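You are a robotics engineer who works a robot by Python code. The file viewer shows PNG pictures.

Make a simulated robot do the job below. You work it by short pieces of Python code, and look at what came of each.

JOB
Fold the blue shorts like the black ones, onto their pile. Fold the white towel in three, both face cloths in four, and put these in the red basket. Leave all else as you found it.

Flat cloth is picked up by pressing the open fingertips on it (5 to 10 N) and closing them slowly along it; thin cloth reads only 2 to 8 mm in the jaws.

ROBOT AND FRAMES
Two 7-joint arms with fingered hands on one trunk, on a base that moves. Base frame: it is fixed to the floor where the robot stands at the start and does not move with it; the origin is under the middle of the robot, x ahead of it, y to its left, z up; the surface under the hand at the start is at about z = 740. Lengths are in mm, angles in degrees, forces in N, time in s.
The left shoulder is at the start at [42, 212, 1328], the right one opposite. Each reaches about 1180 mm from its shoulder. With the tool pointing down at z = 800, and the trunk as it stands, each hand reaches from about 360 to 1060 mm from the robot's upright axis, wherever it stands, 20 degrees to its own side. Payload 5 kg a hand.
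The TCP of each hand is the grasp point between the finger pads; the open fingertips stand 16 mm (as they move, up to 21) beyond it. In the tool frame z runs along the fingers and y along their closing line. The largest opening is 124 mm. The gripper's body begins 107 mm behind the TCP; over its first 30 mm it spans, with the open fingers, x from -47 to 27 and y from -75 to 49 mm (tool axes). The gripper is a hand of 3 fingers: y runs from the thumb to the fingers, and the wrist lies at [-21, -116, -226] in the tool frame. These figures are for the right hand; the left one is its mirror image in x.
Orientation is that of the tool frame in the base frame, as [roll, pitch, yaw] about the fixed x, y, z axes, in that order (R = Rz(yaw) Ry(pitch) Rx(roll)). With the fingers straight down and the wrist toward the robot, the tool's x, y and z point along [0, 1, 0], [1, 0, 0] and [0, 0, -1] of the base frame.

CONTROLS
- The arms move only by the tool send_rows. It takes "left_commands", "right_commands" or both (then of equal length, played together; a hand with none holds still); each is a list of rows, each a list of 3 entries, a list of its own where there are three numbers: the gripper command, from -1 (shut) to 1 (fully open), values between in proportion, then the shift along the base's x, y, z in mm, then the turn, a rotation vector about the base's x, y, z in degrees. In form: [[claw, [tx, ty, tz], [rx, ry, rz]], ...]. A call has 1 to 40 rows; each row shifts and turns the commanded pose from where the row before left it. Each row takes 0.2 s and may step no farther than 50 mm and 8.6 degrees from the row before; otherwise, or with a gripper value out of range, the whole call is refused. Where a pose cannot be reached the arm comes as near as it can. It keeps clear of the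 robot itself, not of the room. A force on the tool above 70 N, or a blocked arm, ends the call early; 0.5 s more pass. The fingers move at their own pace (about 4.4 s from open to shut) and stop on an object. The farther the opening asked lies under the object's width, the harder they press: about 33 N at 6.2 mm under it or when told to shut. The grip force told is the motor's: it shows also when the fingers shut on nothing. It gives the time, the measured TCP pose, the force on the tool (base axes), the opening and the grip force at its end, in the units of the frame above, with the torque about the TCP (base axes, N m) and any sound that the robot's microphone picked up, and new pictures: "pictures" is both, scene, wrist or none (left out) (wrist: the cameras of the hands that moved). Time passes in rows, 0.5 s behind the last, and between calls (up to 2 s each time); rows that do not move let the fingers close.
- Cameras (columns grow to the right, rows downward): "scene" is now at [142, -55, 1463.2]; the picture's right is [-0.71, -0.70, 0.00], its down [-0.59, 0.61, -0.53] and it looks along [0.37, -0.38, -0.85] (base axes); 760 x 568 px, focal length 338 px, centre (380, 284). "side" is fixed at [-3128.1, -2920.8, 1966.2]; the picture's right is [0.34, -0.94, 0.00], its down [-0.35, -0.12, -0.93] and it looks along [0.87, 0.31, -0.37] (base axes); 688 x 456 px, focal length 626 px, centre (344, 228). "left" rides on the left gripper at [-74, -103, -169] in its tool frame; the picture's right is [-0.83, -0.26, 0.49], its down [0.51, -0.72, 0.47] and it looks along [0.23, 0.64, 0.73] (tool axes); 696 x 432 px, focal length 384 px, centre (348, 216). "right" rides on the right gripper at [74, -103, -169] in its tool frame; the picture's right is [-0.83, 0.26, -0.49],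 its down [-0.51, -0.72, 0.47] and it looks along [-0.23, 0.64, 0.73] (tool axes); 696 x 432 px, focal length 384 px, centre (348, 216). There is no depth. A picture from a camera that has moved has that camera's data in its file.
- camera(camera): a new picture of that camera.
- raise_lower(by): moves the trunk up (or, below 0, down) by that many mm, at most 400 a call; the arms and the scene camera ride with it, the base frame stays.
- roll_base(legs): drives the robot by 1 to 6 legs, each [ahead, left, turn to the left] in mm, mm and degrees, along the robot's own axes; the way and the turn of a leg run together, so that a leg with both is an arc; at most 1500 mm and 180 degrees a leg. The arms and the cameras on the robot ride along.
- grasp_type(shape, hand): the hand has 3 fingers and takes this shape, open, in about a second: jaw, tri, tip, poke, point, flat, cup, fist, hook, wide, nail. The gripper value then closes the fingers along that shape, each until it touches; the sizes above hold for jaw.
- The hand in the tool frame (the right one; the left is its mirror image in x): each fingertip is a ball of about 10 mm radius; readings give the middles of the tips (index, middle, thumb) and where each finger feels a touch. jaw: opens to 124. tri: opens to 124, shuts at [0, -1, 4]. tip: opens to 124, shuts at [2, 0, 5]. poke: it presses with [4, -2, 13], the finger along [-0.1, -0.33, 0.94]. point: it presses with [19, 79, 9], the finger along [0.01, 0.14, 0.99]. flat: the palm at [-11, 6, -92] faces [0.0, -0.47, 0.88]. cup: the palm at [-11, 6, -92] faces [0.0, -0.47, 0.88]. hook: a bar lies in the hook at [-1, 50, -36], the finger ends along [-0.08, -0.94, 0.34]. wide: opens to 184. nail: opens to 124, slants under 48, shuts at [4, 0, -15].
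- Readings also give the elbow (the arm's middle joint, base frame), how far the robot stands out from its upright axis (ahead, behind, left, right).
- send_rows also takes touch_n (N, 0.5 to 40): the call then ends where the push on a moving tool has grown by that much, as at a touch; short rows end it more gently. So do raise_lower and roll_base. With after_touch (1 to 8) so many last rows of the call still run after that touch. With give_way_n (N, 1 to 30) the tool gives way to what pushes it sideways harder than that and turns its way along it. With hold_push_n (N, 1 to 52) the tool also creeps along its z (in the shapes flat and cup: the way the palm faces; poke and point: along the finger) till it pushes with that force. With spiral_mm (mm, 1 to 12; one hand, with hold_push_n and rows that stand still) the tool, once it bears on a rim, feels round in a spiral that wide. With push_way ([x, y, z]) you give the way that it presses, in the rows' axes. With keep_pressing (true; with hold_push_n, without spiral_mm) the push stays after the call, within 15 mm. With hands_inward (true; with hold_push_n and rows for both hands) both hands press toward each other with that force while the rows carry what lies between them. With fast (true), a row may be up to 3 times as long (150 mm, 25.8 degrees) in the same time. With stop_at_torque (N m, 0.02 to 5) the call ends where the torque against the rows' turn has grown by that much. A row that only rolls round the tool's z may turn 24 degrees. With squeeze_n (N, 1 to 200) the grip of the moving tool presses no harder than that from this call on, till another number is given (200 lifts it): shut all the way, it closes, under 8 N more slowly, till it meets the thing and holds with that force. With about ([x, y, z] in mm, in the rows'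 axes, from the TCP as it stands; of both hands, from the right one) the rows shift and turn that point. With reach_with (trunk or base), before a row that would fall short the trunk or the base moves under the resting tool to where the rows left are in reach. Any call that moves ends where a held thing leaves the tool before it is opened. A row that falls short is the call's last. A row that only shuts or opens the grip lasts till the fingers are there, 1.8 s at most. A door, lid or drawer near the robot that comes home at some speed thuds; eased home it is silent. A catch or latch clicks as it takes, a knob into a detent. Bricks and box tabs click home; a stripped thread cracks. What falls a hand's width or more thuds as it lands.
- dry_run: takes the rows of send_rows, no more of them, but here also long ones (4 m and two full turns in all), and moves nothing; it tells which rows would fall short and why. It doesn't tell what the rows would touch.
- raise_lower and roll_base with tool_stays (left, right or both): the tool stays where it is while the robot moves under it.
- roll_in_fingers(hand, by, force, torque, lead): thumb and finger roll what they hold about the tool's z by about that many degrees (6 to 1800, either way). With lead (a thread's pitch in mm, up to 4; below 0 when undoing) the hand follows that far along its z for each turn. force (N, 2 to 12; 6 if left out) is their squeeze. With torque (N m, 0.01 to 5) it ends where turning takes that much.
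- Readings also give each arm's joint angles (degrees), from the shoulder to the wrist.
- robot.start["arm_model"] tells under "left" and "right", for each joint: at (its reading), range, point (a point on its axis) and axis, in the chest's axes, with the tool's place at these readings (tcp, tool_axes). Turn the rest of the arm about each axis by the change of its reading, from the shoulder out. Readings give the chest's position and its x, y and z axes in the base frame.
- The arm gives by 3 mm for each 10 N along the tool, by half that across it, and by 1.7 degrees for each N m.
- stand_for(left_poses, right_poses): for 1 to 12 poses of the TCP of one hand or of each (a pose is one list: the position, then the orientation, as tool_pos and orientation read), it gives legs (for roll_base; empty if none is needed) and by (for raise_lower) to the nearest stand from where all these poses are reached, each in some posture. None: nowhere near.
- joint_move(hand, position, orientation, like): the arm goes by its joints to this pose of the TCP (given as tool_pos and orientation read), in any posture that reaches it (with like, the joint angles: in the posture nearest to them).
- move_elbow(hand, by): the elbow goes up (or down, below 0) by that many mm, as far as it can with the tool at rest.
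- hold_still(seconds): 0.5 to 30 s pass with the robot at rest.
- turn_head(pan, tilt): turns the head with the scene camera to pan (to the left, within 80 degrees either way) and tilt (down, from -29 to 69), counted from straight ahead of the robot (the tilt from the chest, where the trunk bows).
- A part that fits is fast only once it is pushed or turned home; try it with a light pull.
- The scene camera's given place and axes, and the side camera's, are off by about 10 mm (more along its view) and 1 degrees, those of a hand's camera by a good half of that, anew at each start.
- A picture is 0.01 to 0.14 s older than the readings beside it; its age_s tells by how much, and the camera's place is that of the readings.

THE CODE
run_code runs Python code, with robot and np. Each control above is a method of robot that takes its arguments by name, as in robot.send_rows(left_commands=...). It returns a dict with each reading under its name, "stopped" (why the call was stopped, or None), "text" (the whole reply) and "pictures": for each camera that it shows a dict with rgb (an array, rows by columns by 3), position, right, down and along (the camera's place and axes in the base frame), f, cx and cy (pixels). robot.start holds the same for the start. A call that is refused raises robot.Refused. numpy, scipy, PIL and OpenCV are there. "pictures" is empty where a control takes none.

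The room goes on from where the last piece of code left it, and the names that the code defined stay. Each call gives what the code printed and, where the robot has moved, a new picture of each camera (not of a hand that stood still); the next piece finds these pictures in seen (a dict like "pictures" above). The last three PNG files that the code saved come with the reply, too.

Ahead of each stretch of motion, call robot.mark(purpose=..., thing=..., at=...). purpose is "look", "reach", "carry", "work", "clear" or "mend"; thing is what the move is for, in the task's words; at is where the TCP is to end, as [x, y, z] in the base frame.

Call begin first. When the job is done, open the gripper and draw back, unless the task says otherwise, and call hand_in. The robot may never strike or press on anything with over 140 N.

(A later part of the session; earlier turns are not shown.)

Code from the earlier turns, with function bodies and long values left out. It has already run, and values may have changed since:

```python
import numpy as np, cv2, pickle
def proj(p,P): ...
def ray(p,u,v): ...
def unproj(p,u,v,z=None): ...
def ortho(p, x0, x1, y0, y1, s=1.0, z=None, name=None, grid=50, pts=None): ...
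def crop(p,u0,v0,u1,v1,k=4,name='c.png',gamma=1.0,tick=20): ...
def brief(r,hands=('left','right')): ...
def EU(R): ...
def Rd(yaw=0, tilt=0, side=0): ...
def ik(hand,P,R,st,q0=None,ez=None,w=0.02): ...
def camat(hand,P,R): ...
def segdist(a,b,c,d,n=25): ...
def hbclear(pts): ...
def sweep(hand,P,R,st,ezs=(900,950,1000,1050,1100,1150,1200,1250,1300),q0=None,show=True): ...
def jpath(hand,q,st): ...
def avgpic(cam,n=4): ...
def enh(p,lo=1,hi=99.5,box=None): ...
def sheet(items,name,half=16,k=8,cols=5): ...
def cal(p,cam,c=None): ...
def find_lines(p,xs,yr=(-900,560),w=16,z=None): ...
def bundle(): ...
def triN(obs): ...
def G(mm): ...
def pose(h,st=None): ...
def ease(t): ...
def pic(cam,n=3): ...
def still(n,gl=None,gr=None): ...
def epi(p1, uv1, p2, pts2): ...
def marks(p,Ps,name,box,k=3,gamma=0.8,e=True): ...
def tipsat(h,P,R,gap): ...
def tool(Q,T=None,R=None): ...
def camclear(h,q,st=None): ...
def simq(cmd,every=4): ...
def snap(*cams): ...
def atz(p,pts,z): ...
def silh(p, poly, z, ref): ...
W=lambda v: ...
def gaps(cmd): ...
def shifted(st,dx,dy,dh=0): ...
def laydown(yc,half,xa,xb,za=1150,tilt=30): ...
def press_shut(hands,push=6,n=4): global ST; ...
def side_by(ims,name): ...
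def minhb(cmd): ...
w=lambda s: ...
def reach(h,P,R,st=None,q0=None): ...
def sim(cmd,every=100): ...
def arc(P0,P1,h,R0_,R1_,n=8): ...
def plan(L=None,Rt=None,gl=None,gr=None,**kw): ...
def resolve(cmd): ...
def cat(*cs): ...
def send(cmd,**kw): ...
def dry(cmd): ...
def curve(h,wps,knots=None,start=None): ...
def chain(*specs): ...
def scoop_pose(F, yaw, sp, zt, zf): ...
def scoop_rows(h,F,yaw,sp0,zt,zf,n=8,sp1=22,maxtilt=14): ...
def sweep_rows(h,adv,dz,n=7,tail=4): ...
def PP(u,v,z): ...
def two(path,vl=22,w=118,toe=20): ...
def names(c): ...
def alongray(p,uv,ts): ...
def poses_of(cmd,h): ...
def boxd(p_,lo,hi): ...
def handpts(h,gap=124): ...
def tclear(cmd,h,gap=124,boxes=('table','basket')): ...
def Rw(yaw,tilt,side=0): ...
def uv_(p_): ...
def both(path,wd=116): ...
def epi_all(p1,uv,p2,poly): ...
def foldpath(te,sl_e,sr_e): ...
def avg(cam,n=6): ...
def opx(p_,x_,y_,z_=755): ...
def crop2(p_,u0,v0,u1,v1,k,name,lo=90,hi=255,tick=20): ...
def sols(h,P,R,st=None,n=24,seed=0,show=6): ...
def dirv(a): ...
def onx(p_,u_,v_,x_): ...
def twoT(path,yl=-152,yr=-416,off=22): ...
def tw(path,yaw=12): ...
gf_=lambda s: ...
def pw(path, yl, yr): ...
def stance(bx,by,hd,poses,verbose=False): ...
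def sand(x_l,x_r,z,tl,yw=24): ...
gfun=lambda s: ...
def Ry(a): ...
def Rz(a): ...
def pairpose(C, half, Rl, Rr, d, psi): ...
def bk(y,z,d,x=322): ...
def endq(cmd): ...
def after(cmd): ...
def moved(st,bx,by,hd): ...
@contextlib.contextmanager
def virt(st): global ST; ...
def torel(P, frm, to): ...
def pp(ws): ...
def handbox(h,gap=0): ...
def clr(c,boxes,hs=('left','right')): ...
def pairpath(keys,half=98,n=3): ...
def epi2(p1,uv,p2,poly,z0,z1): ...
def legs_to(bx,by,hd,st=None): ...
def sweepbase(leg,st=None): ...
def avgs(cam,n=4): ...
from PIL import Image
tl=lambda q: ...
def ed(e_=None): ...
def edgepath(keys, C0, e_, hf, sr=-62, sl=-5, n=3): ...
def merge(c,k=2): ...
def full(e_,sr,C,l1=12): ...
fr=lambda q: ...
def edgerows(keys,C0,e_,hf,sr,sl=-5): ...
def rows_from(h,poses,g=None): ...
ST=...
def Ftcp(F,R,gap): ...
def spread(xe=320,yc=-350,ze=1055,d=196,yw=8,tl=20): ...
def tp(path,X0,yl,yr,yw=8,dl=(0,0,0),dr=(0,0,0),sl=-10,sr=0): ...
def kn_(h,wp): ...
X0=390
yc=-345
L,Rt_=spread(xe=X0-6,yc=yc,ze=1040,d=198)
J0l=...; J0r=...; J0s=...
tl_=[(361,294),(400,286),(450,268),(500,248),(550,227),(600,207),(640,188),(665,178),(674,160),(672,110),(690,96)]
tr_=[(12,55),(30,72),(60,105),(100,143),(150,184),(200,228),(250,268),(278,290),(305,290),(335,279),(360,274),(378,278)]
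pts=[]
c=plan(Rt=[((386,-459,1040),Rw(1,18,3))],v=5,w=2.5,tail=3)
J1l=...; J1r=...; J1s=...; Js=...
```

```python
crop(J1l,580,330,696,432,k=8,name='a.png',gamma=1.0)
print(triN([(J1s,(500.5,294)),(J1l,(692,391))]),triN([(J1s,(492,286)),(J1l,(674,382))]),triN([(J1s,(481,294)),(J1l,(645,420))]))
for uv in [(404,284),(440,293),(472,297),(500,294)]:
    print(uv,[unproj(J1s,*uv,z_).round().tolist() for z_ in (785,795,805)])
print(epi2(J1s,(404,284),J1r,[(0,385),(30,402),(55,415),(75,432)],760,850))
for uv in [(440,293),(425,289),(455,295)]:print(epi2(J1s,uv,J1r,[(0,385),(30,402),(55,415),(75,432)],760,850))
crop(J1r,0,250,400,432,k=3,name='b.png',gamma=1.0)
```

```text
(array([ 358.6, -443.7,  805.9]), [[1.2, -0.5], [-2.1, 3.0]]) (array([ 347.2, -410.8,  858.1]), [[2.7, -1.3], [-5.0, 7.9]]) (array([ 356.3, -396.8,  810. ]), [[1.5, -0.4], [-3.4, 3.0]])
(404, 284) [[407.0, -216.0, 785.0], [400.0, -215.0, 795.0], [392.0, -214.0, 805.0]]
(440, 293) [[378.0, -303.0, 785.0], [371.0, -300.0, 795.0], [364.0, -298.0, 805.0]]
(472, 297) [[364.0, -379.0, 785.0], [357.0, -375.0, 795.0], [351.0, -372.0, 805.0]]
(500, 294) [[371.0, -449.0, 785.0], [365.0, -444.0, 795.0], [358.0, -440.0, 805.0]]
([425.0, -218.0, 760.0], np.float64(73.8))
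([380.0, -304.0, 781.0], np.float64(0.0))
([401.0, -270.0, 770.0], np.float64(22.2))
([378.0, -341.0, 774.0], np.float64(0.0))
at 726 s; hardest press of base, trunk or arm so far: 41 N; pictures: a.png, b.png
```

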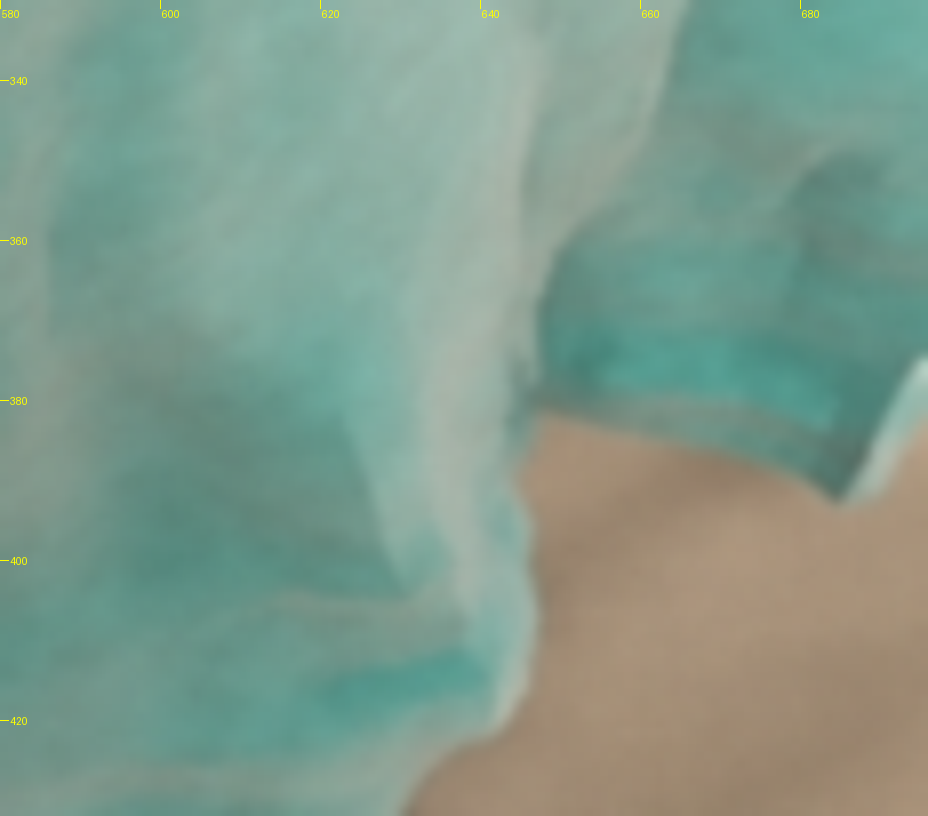

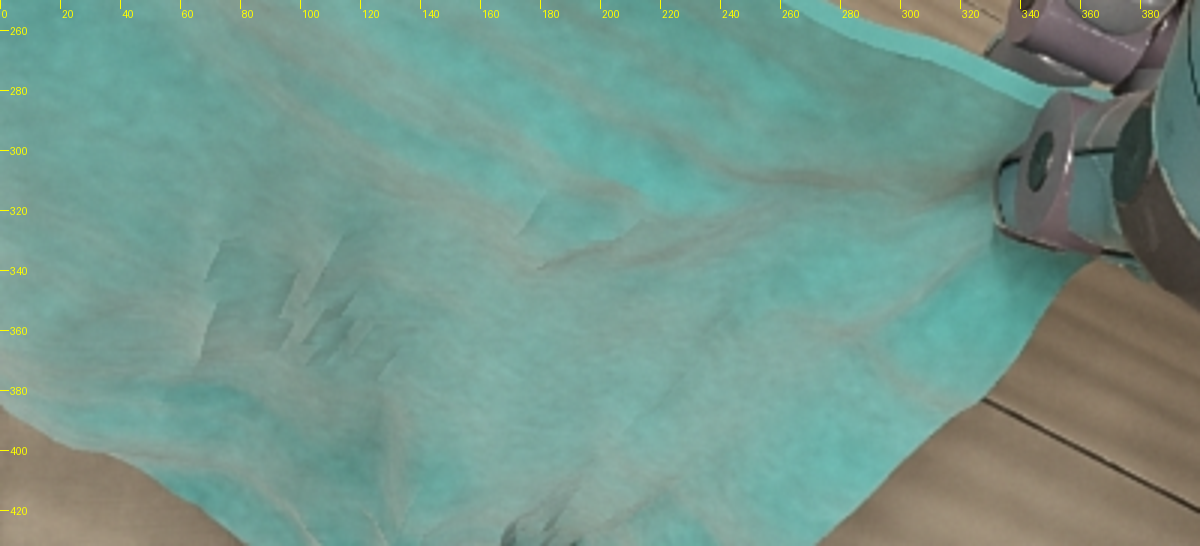

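```python
def tp2(path,X0,yl=-246,yr=-459,dl=(0,0,0),dr=(0,0,0)):
    L=[];Rt=[]
    for s_,z_,tl in path:
        L.append((np.array([X0+s_,yl,z_])+dl,Rw(-8,tl,-10)));Rt.append((np.array([X0+s_,yr,z_])+dr,Rw(1,tl,3)))
    return L,Rt
X0=362
LAND=[(-8,1018,20),(-25,998,20),(-3,982,20),(31,957,18),(65,926,16),(95,895,14),(117,873,12),(130,862,12)]
L,Rt_=tp2(LAND,X0)
c=plan(L=L,Rt=Rt_,v=26,w=6,knots=kn_('left',L))
if sim(c,5):
    robot.mark(purpose='work',thing='teal face cloth: lay the lower half',at=L[-1][0].round().tolist())
    send(c)
    J2s,J2l,J2r=avgs('scene'),avgs('left'),avgs('right')
    crop(J2s,370,190,560,360,k=6,name='a.png',gamma=1.0)
    ortho(J2s,280,540,-520,-180,3,z=742,name='b.png',grid=20)
```

```text
left 4 [ 337. -246.  997.] [ 57.  26. -61. 127.   3. -83.  65.] elb [ 67. 238. 994.]
   right 4 [ 337. -459.  997.] [ 41.  74. -41. 133.  18. -55.  69.] elb [-145. -823. 1195.]
   left 9 [ 421. -246.  932.] [ 58.  25. -60. 112.   8. -72.  63.] elb [ 78. 227. 999.]
   right 9 [ 421. -459.  932.] [ 47.  63. -46. 118.  22. -53.  59.] elb [ -89. -784. 1128.]
   left 14 [ 483. -246.  869.] [ 60.  22. -61.  98.  13. -64.  60.] elb [  94.  203. 1002.]
   right 14 [ 483. -459.  869.] [ 52.  55. -50. 104.  27. -50.  51.] elb [ -41. -744. 1093.]
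   left 16 [ 492. -246.  862.] [ 60.  22. -61.  96.  13. -62.  59.] elb [  96.  200. 1002.]
   right 16 [ 492. -459.  862.] [ 53.  54. -50. 102.  27. -49.  50.] elb [ -36. -739. 1089.]
  rows 17 {'err': 0, 'hb': 185, 'arms': 91, 'cam': 56, 'low': 196}
t 730.0 stopped: None | base [-271.0, -161.4, -0.2] chest [-246.9, -157.6, 1333.0]
  left pos [492.1, -246.0, 862.5] ori [167.6, 9.7, 80.1] F [-0.1, -0.2, -0.4] gap 0.0 gf 32.9 elb [94.9, 199.0, 1002.0] q [60.1, 21.6, -60.6, 96.1, 12.4, -62.5, 59.6]
  right pos [492.4, -458.9, 862.5] ori [168.0, -3.0, 91.4] F [-0.1, 0.4, 0.0] gap 0.0 gf 32.5 elb [-35.1, -739.0, 1089.9] q [52.8, 53.5, -50.2, 102.0, 26.4, -49.4, 50.7]
  > left joints allow a turn about the tool's z of: [220.0, -110.0]
  > right joints allow a turn about the tool's z of: [130.0, -200.0]
  > hardest press of base, trunk or arm so far: 41 N
  > stops so far: 1
at 730 s; hardest press of base, trunk or arm so far: 41 N; pictures: scene, right, left, side, a.png, b.png
```

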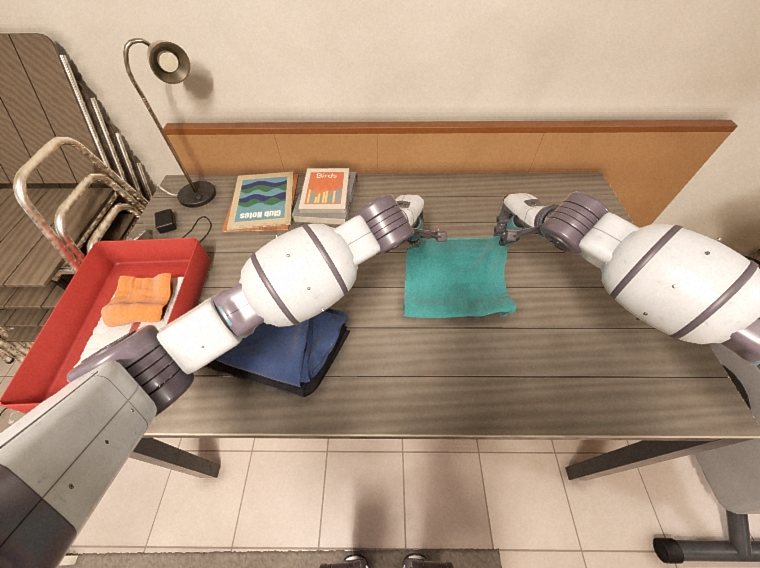

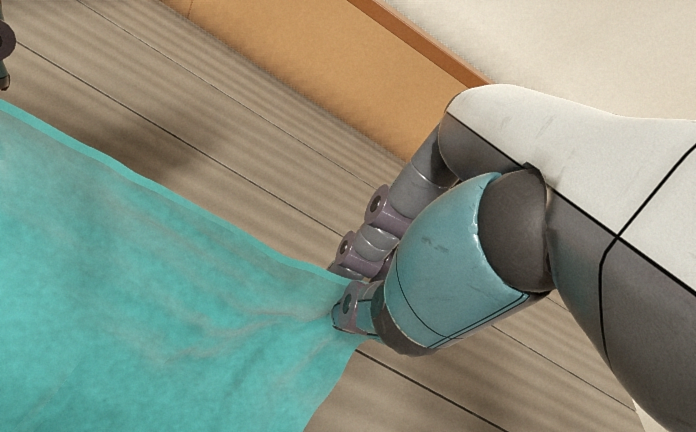

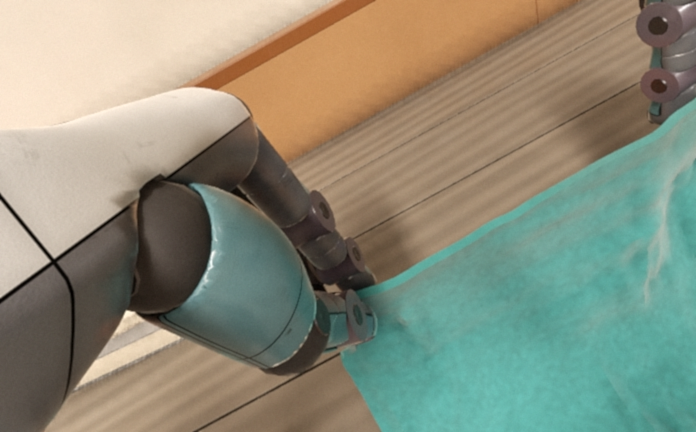

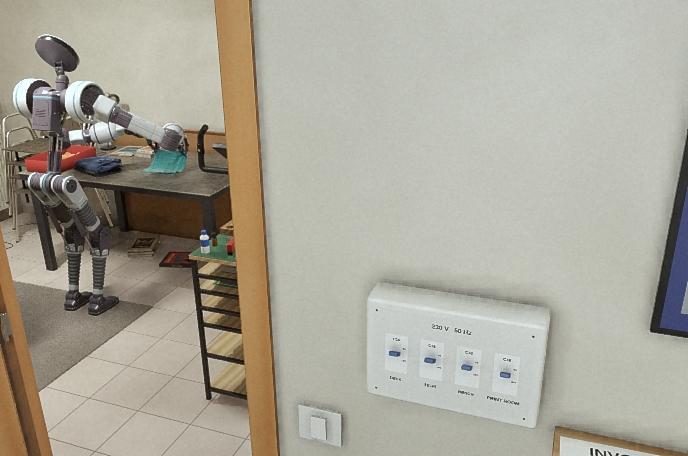

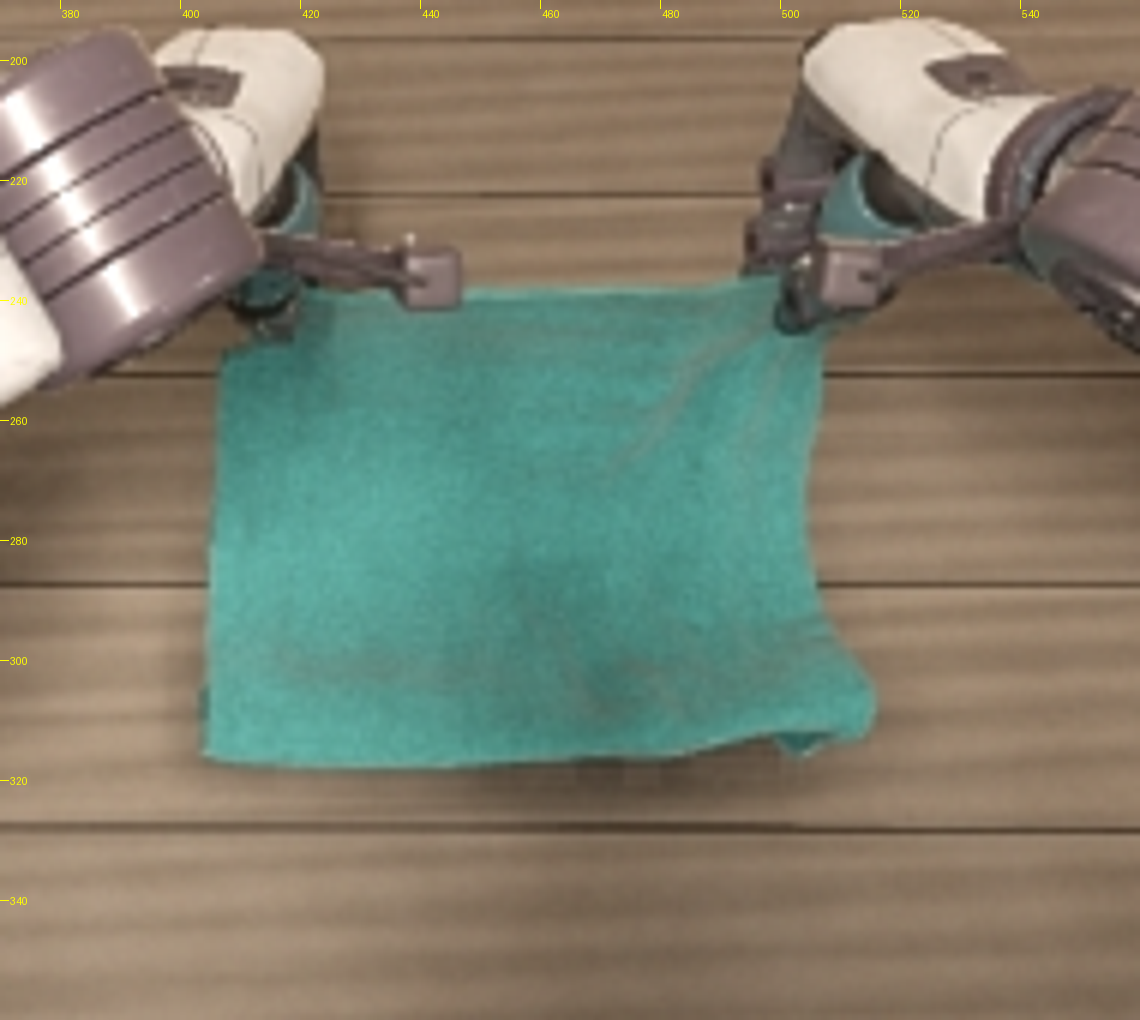

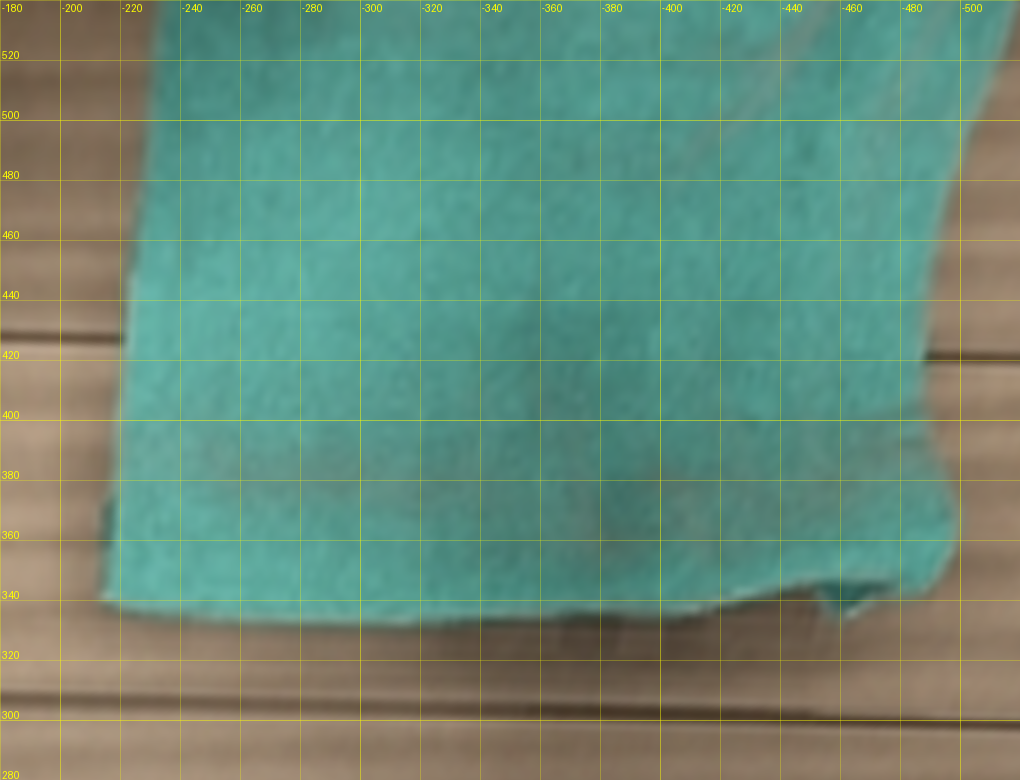

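```python
crop(J2s,395,280,525,335,k=9,name='a.png',gamma=1.0,tick=10)
ims=[robot.camera(camera='side')['pictures']['side'] for _ in range(4)];Js=dict(ims[0]);Js['rgb']=np.mean([p_['rgb'] for p_ in ims],0).astype('u1')
crop(Js,135,140,200,185,k=16,name='b.png',tick=10)
```

```text
at 730 s; hardest press of base, trunk or arm so far: 41 N; pictures: a.png, b.png
```

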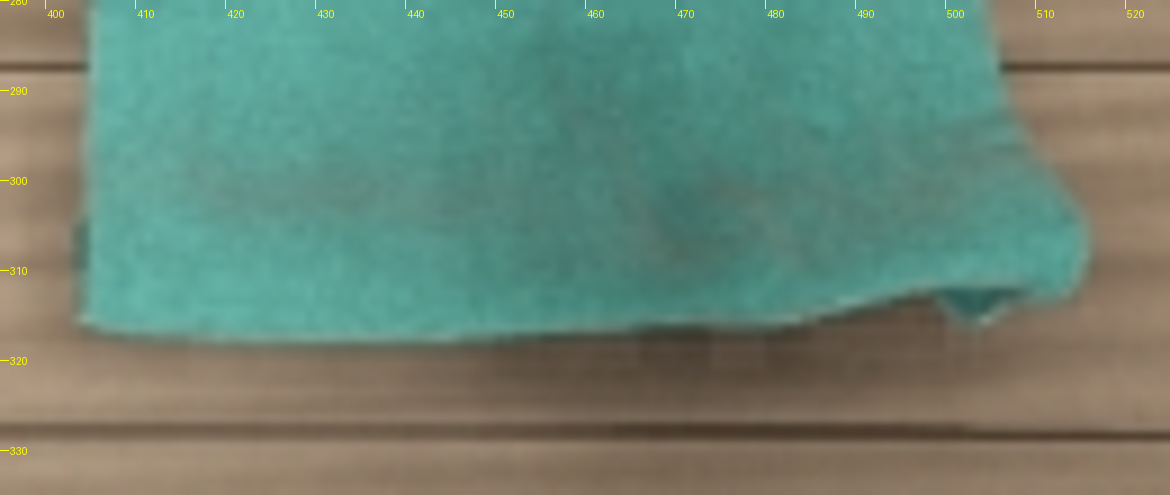

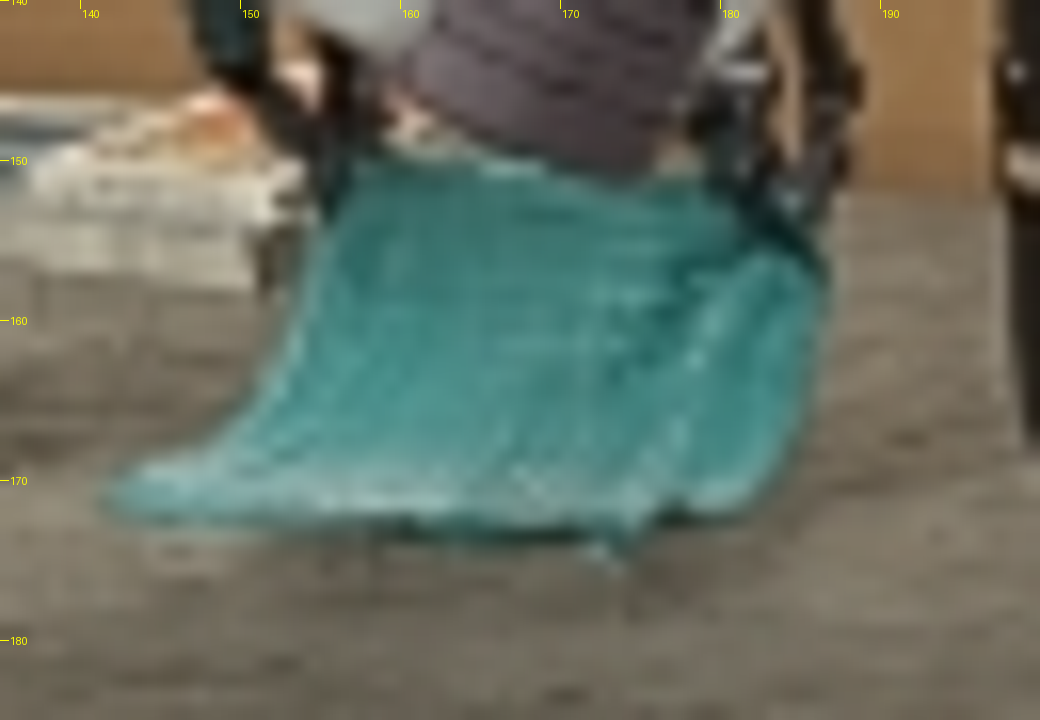

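```python
Pl,_=pose('left');Pr,_=pose('right')
for Q in [Pl,Pr,(338,-215,742),(335,-458,742),(345,-490,750),(400,-218,742),(450,-220,770),(480,-222,820)]:
    print(np.round(Q),proj(Js,np.array(Q,float))[0].round(1))
off=np.array([141.5,171.3])-proj(Js,np.array([338,-215,744.]))[0];print(off)
def ony(uv,y):
    d=ray(Js,uv[0]-off[0],uv[1]-off[1]);o=np.array(Js['position']);return (o+d*(y-o[1])/d[1]).round()
pr=[ony(uv,-217) for uv in [(141.5,171.3),(144,169),(148,168),(151,165),(153,160),(154.5,155),(156,151)]]
print(pr,np.sum(np.linalg.norm(np.diff(pr,axis=0),axis=1)))
print([ony(uv,-482) for uv in [(173,175.5),(176,172.5),(181.5,172),(184,168),(186,162),(187,157)]])
```

```text
[ 492. -246.  862.] [159.9 147.5]
[ 492. -459.  862.] [186.  150.1]
[ 338 -215  742] [144.7 169.4]
[ 335 -458  742] [174.6 173. ]
[ 345 -490  750] [179.4 171.9]
[ 400 -218  742] [150.6 167.1]
[ 450 -220  770] [154.7 161.4]
[ 480 -222  820] [156.7 153.5]
[-3.21373936  2.15267854]
[array([ 336., -217.,  745.]), array([ 365., -217.,  753.]), array([ 410., -217.,  748.]), array([ 447., -217.,  760.]), array([ 476., -217.,  789.]), array([ 500., -217.,  819.]), array([ 522., -217.,  843.])] 226.24602420683945
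[array([ 319., -482.,  746.]), array([ 357., -482.,  757.]), array([ 421., -482.,  742.]), array([ 455., -482.,  762.]), array([ 486., -482.,  796.]), array([ 504., -482.,  828.])]
at 730 s; hardest press of base, trunk or arm so far: 41 N; pictures: none, as the robot has not moved
```

```python
L,Rt_=tp2([(170,864,14),(212,866,16)],X0)
c=plan(L=L,Rt=Rt_,v=16,w=6,knots=kn_('left',L))
if sim(c,15):
    robot.mark(purpose='work',thing='teal face cloth: draw the lower half flat',at=L[-1][0].round().tolist())
    send(c)
    J3s,J3l,J3r=avgs('scene'),avgs('left'),avgs('right')
    crop(J3s,370,180,560,340,k=6,name='a.png',gamma=1.0)
    ortho(J3s,320,580,-520,-180,3,z=742,name='b.png',grid=20)
    def sideav():
        ims=[robot.camera(camera='side')['pictures']['side'] for _ in range(4)];o=dict(ims[0]);o['rgb']=np.mean([p_['rgb'] for p_ in ims],0).astype('u1');return o
    Js=sideav();crop(Js,135,140,205,185,k=15,name='c.png',tick=10)
```

```text
left 6 [ 574. -246.  866.] [ 64.  18. -60.  84.  13. -53.  57.] elb [ 123.  172. 1020.]
   right 6 [ 574. -459.  866.] [ 58.  47. -51.  90.  26. -44.  46.] elb [  11. -702. 1078.]
  rows 7 {'err': 0, 'hb': 262, 'arms': 90, 'cam': 70, 'low': 202}
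t 732.0 stopped: None | base [-271.0, -161.4, -0.2] chest [-246.9, -157.6, 1332.6]
  left pos [574.4, -245.8, 865.2] ori [164.0, 9.4, 79.1] F [-0.1, -0.4, -0.6] gap 0.0 gf 32.9 elb [124.2, 172.1, 1021.2] q [64.3, 18.1, -60.0, 83.9, 13.2, -53.5, 56.3]
  right pos [573.3, -458.6, 864.9] ori [164.0, -2.9, 92.1] F [-0.2, 0.5, -0.1] gap 0.0 gf 33.2 elb [11.0, -703.0, 1079.0] q [58.2, 47.3, -51.3, 90.3, 26.4, -43.6, 45.9]
  > left joints allow a turn about the tool's z of: [40.0, -160.0]
  > right joints allow a turn about the tool's z of: [200.0, -30.0]
  > hardest press of base, trunk or arm so far: 41 N
  > stops so far: 1
at 732 s; hardest press of base, trunk or arm so far: 41 N; pictures: scene, right, left, side, a.png, b.png, c.png
```

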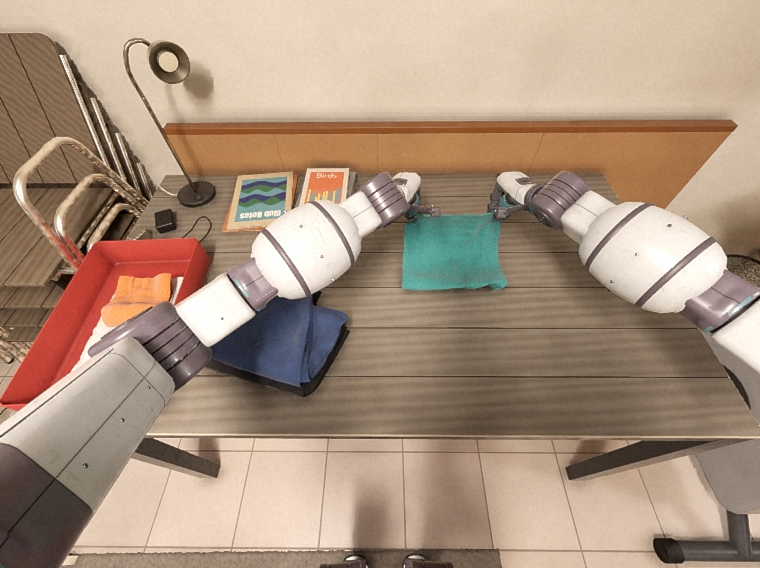

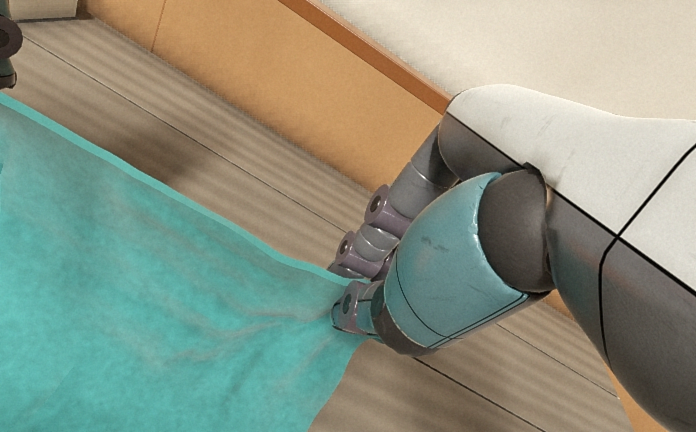

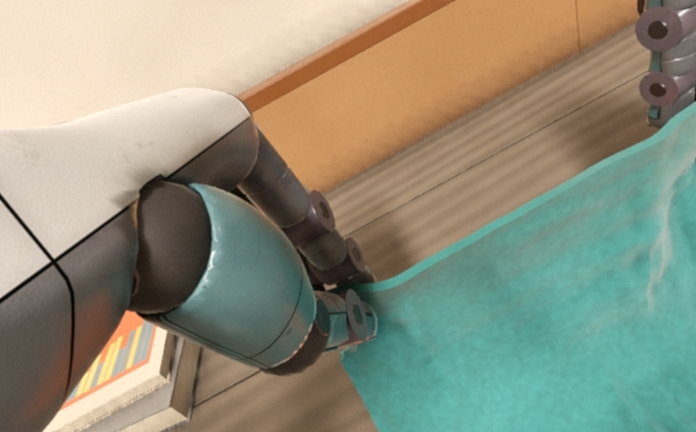

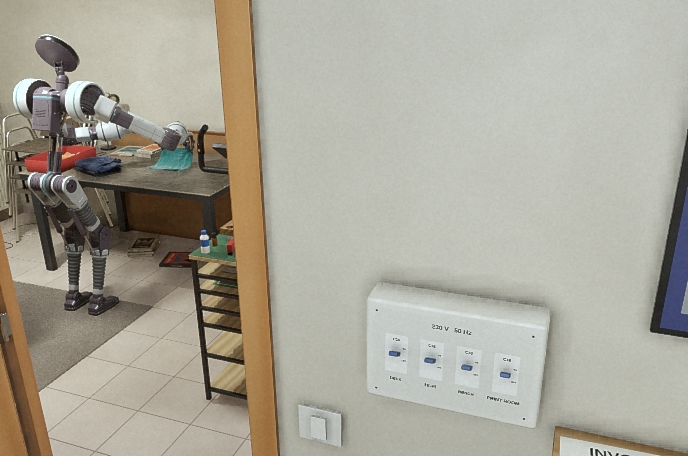

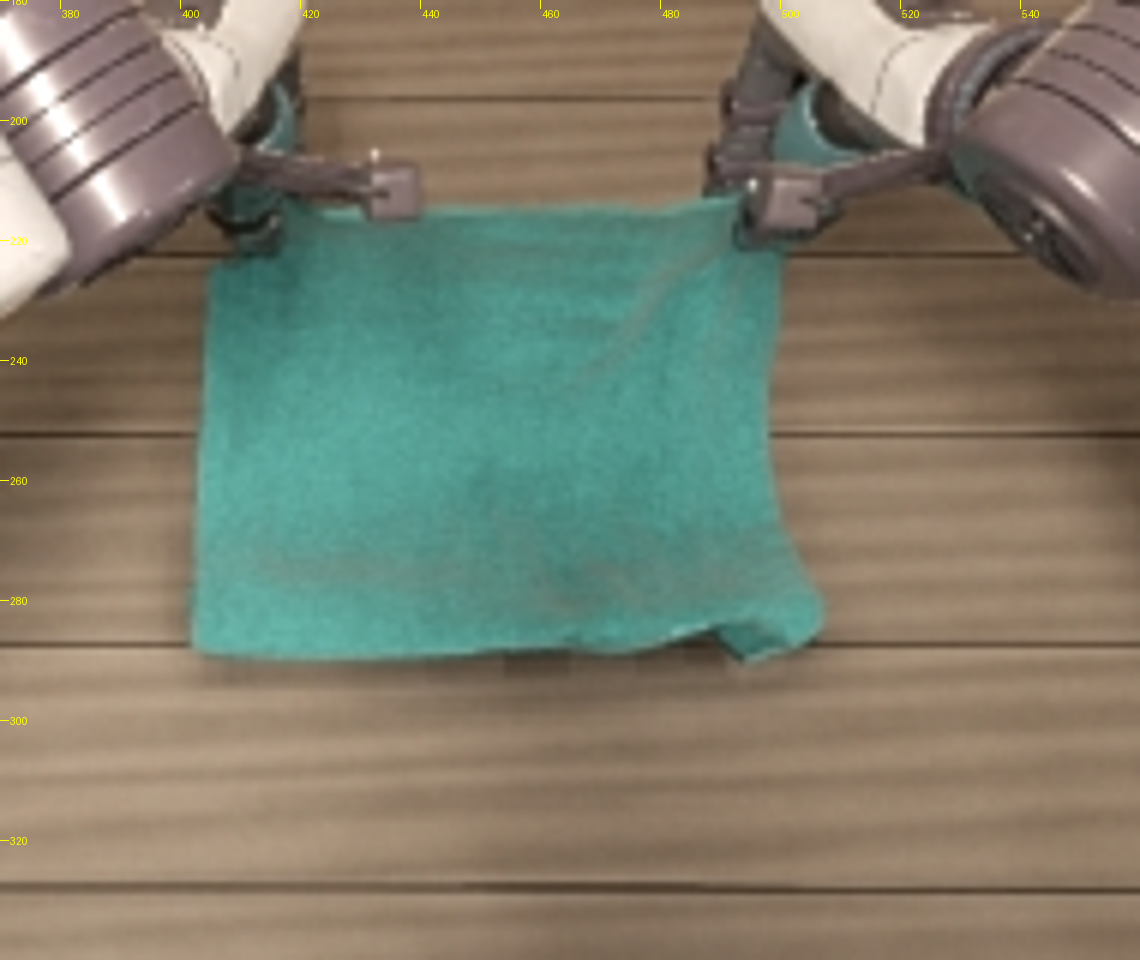

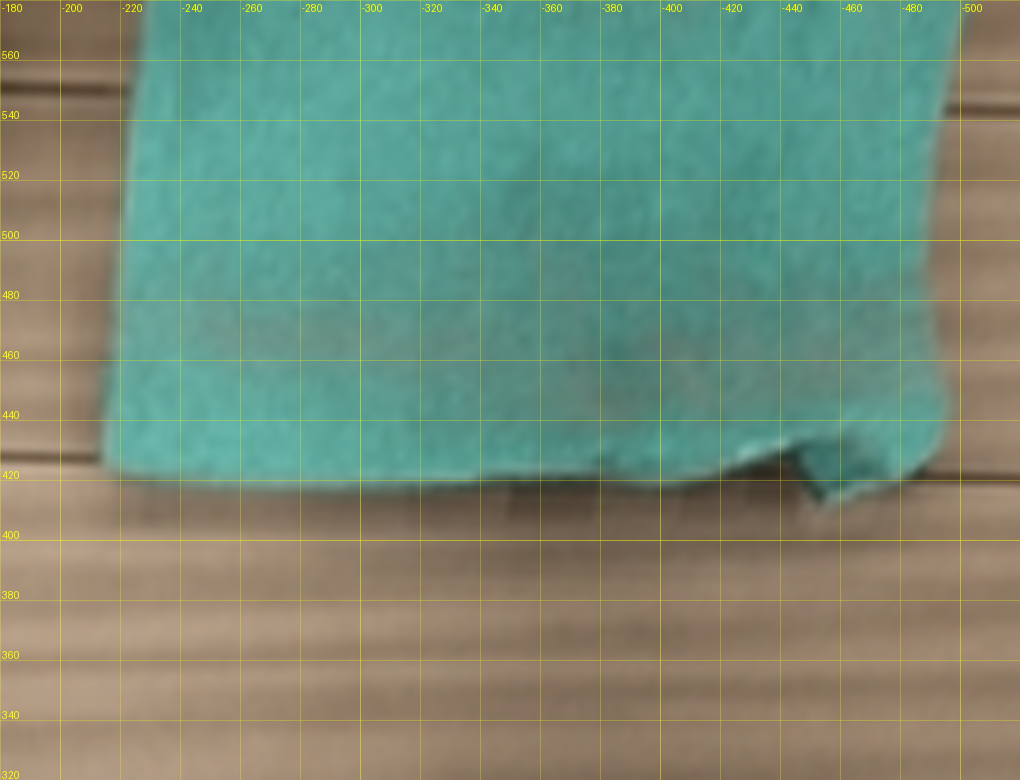

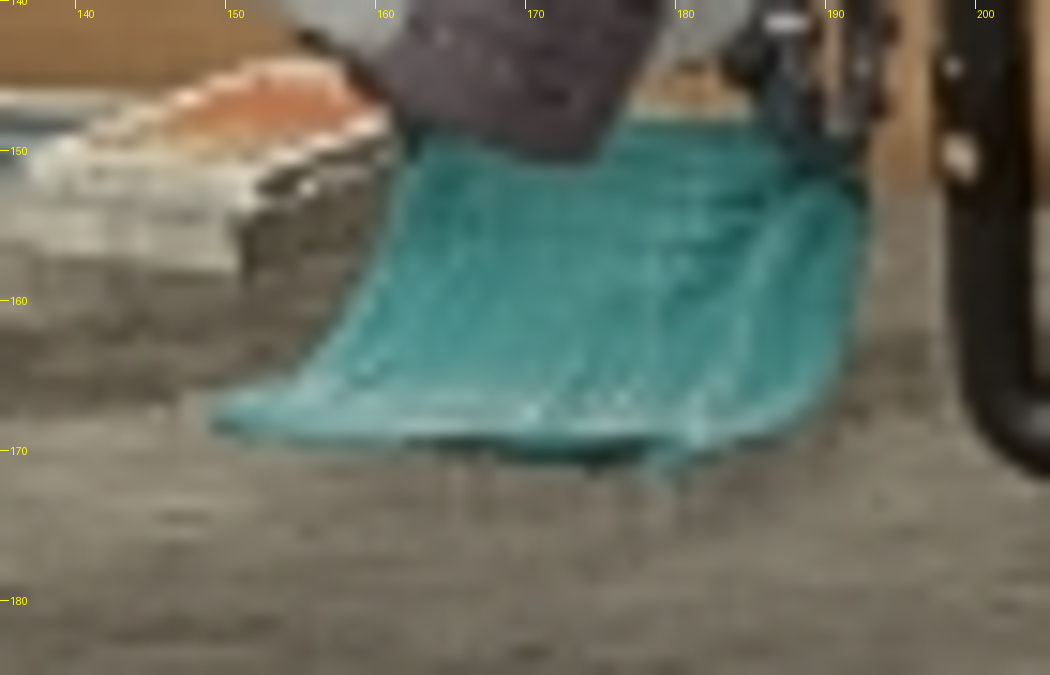

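```python
L,Rt_=tp2([(222,862,17)],X0,dl=(0,28,0),dr=(0,28,0));L2,R2=tp2([(236,860,18)],X0,dl=(0,58,0),dr=(0,58,0))
L+=L2;Rt_+=R2
c=plan(L=L,Rt=Rt_,v=14,w=6,knots=kn_('left',L))
if sim(c,15):
    robot.mark(purpose='work',thing='teal face cloth: draw the lower half flat',at=L[-1][0].round().tolist())
    send(c)
    J4s,J4l,J4r=avgs('scene'),avgs('left'),avgs('right')
    crop(J4s,350,180,540,320,k=6,name='a.png',gamma=1.0)
    ortho(J4s,360,620,-480,-140,3,z=742,name='b.png',grid=20)
    Js=sideav();crop(Js,130,140,200,185,k=15,name='c.png',tick=10)
```

```text
left 6 [ 598. -188.  860.] [ 64.  23. -59.  83.  15. -48.  55.] elb [ 115.  207. 1026.]
   right 6 [ 598. -401.  860.] [ 59.  41. -51.  88.  20. -45.  49.] elb [  37. -662. 1055.]
  rows 7 {'err': 0, 'hb': 308, 'arms': 93, 'cam': 73, 'low': 200}
t 734.1 stopped: None | base [-271.0, -161.4, -0.2] chest [-246.9, -157.6, 1333.0]
  left pos [596.9, -188.4, 860.7] ori [161.8, 9.5, 78.7] F [-0.1, -0.1, -0.4] gap 0.0 gf 33.4 elb [115.0, 208.0, 1027.1] q [64.0, 22.6, -59.2, 83.1, 14.9, -47.7, 54.7]
  right pos [597.9, -400.7, 861.3] ori [162.0, -2.6, 92.0] F [-0.1, 0.3, -0.4] gap 0.0 gf 33.3 elb [37.0, -661.1, 1054.1] q [58.8, 40.6, -51.1, 88.0, 19.3, -45.6, 48.5]
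  > left joints allow a turn about the tool's z of: [40.0, -170.0]
  > right joints allow a turn about the tool's z of: [180.0, -30.0]
  > hardest press of base, trunk or arm so far: 41 N
  > stops so far: 1
at 735 s; hardest press of base, trunk or arm so far: 41 N; pictures: scene, right, left, side, a.png, b.png, c.png
```

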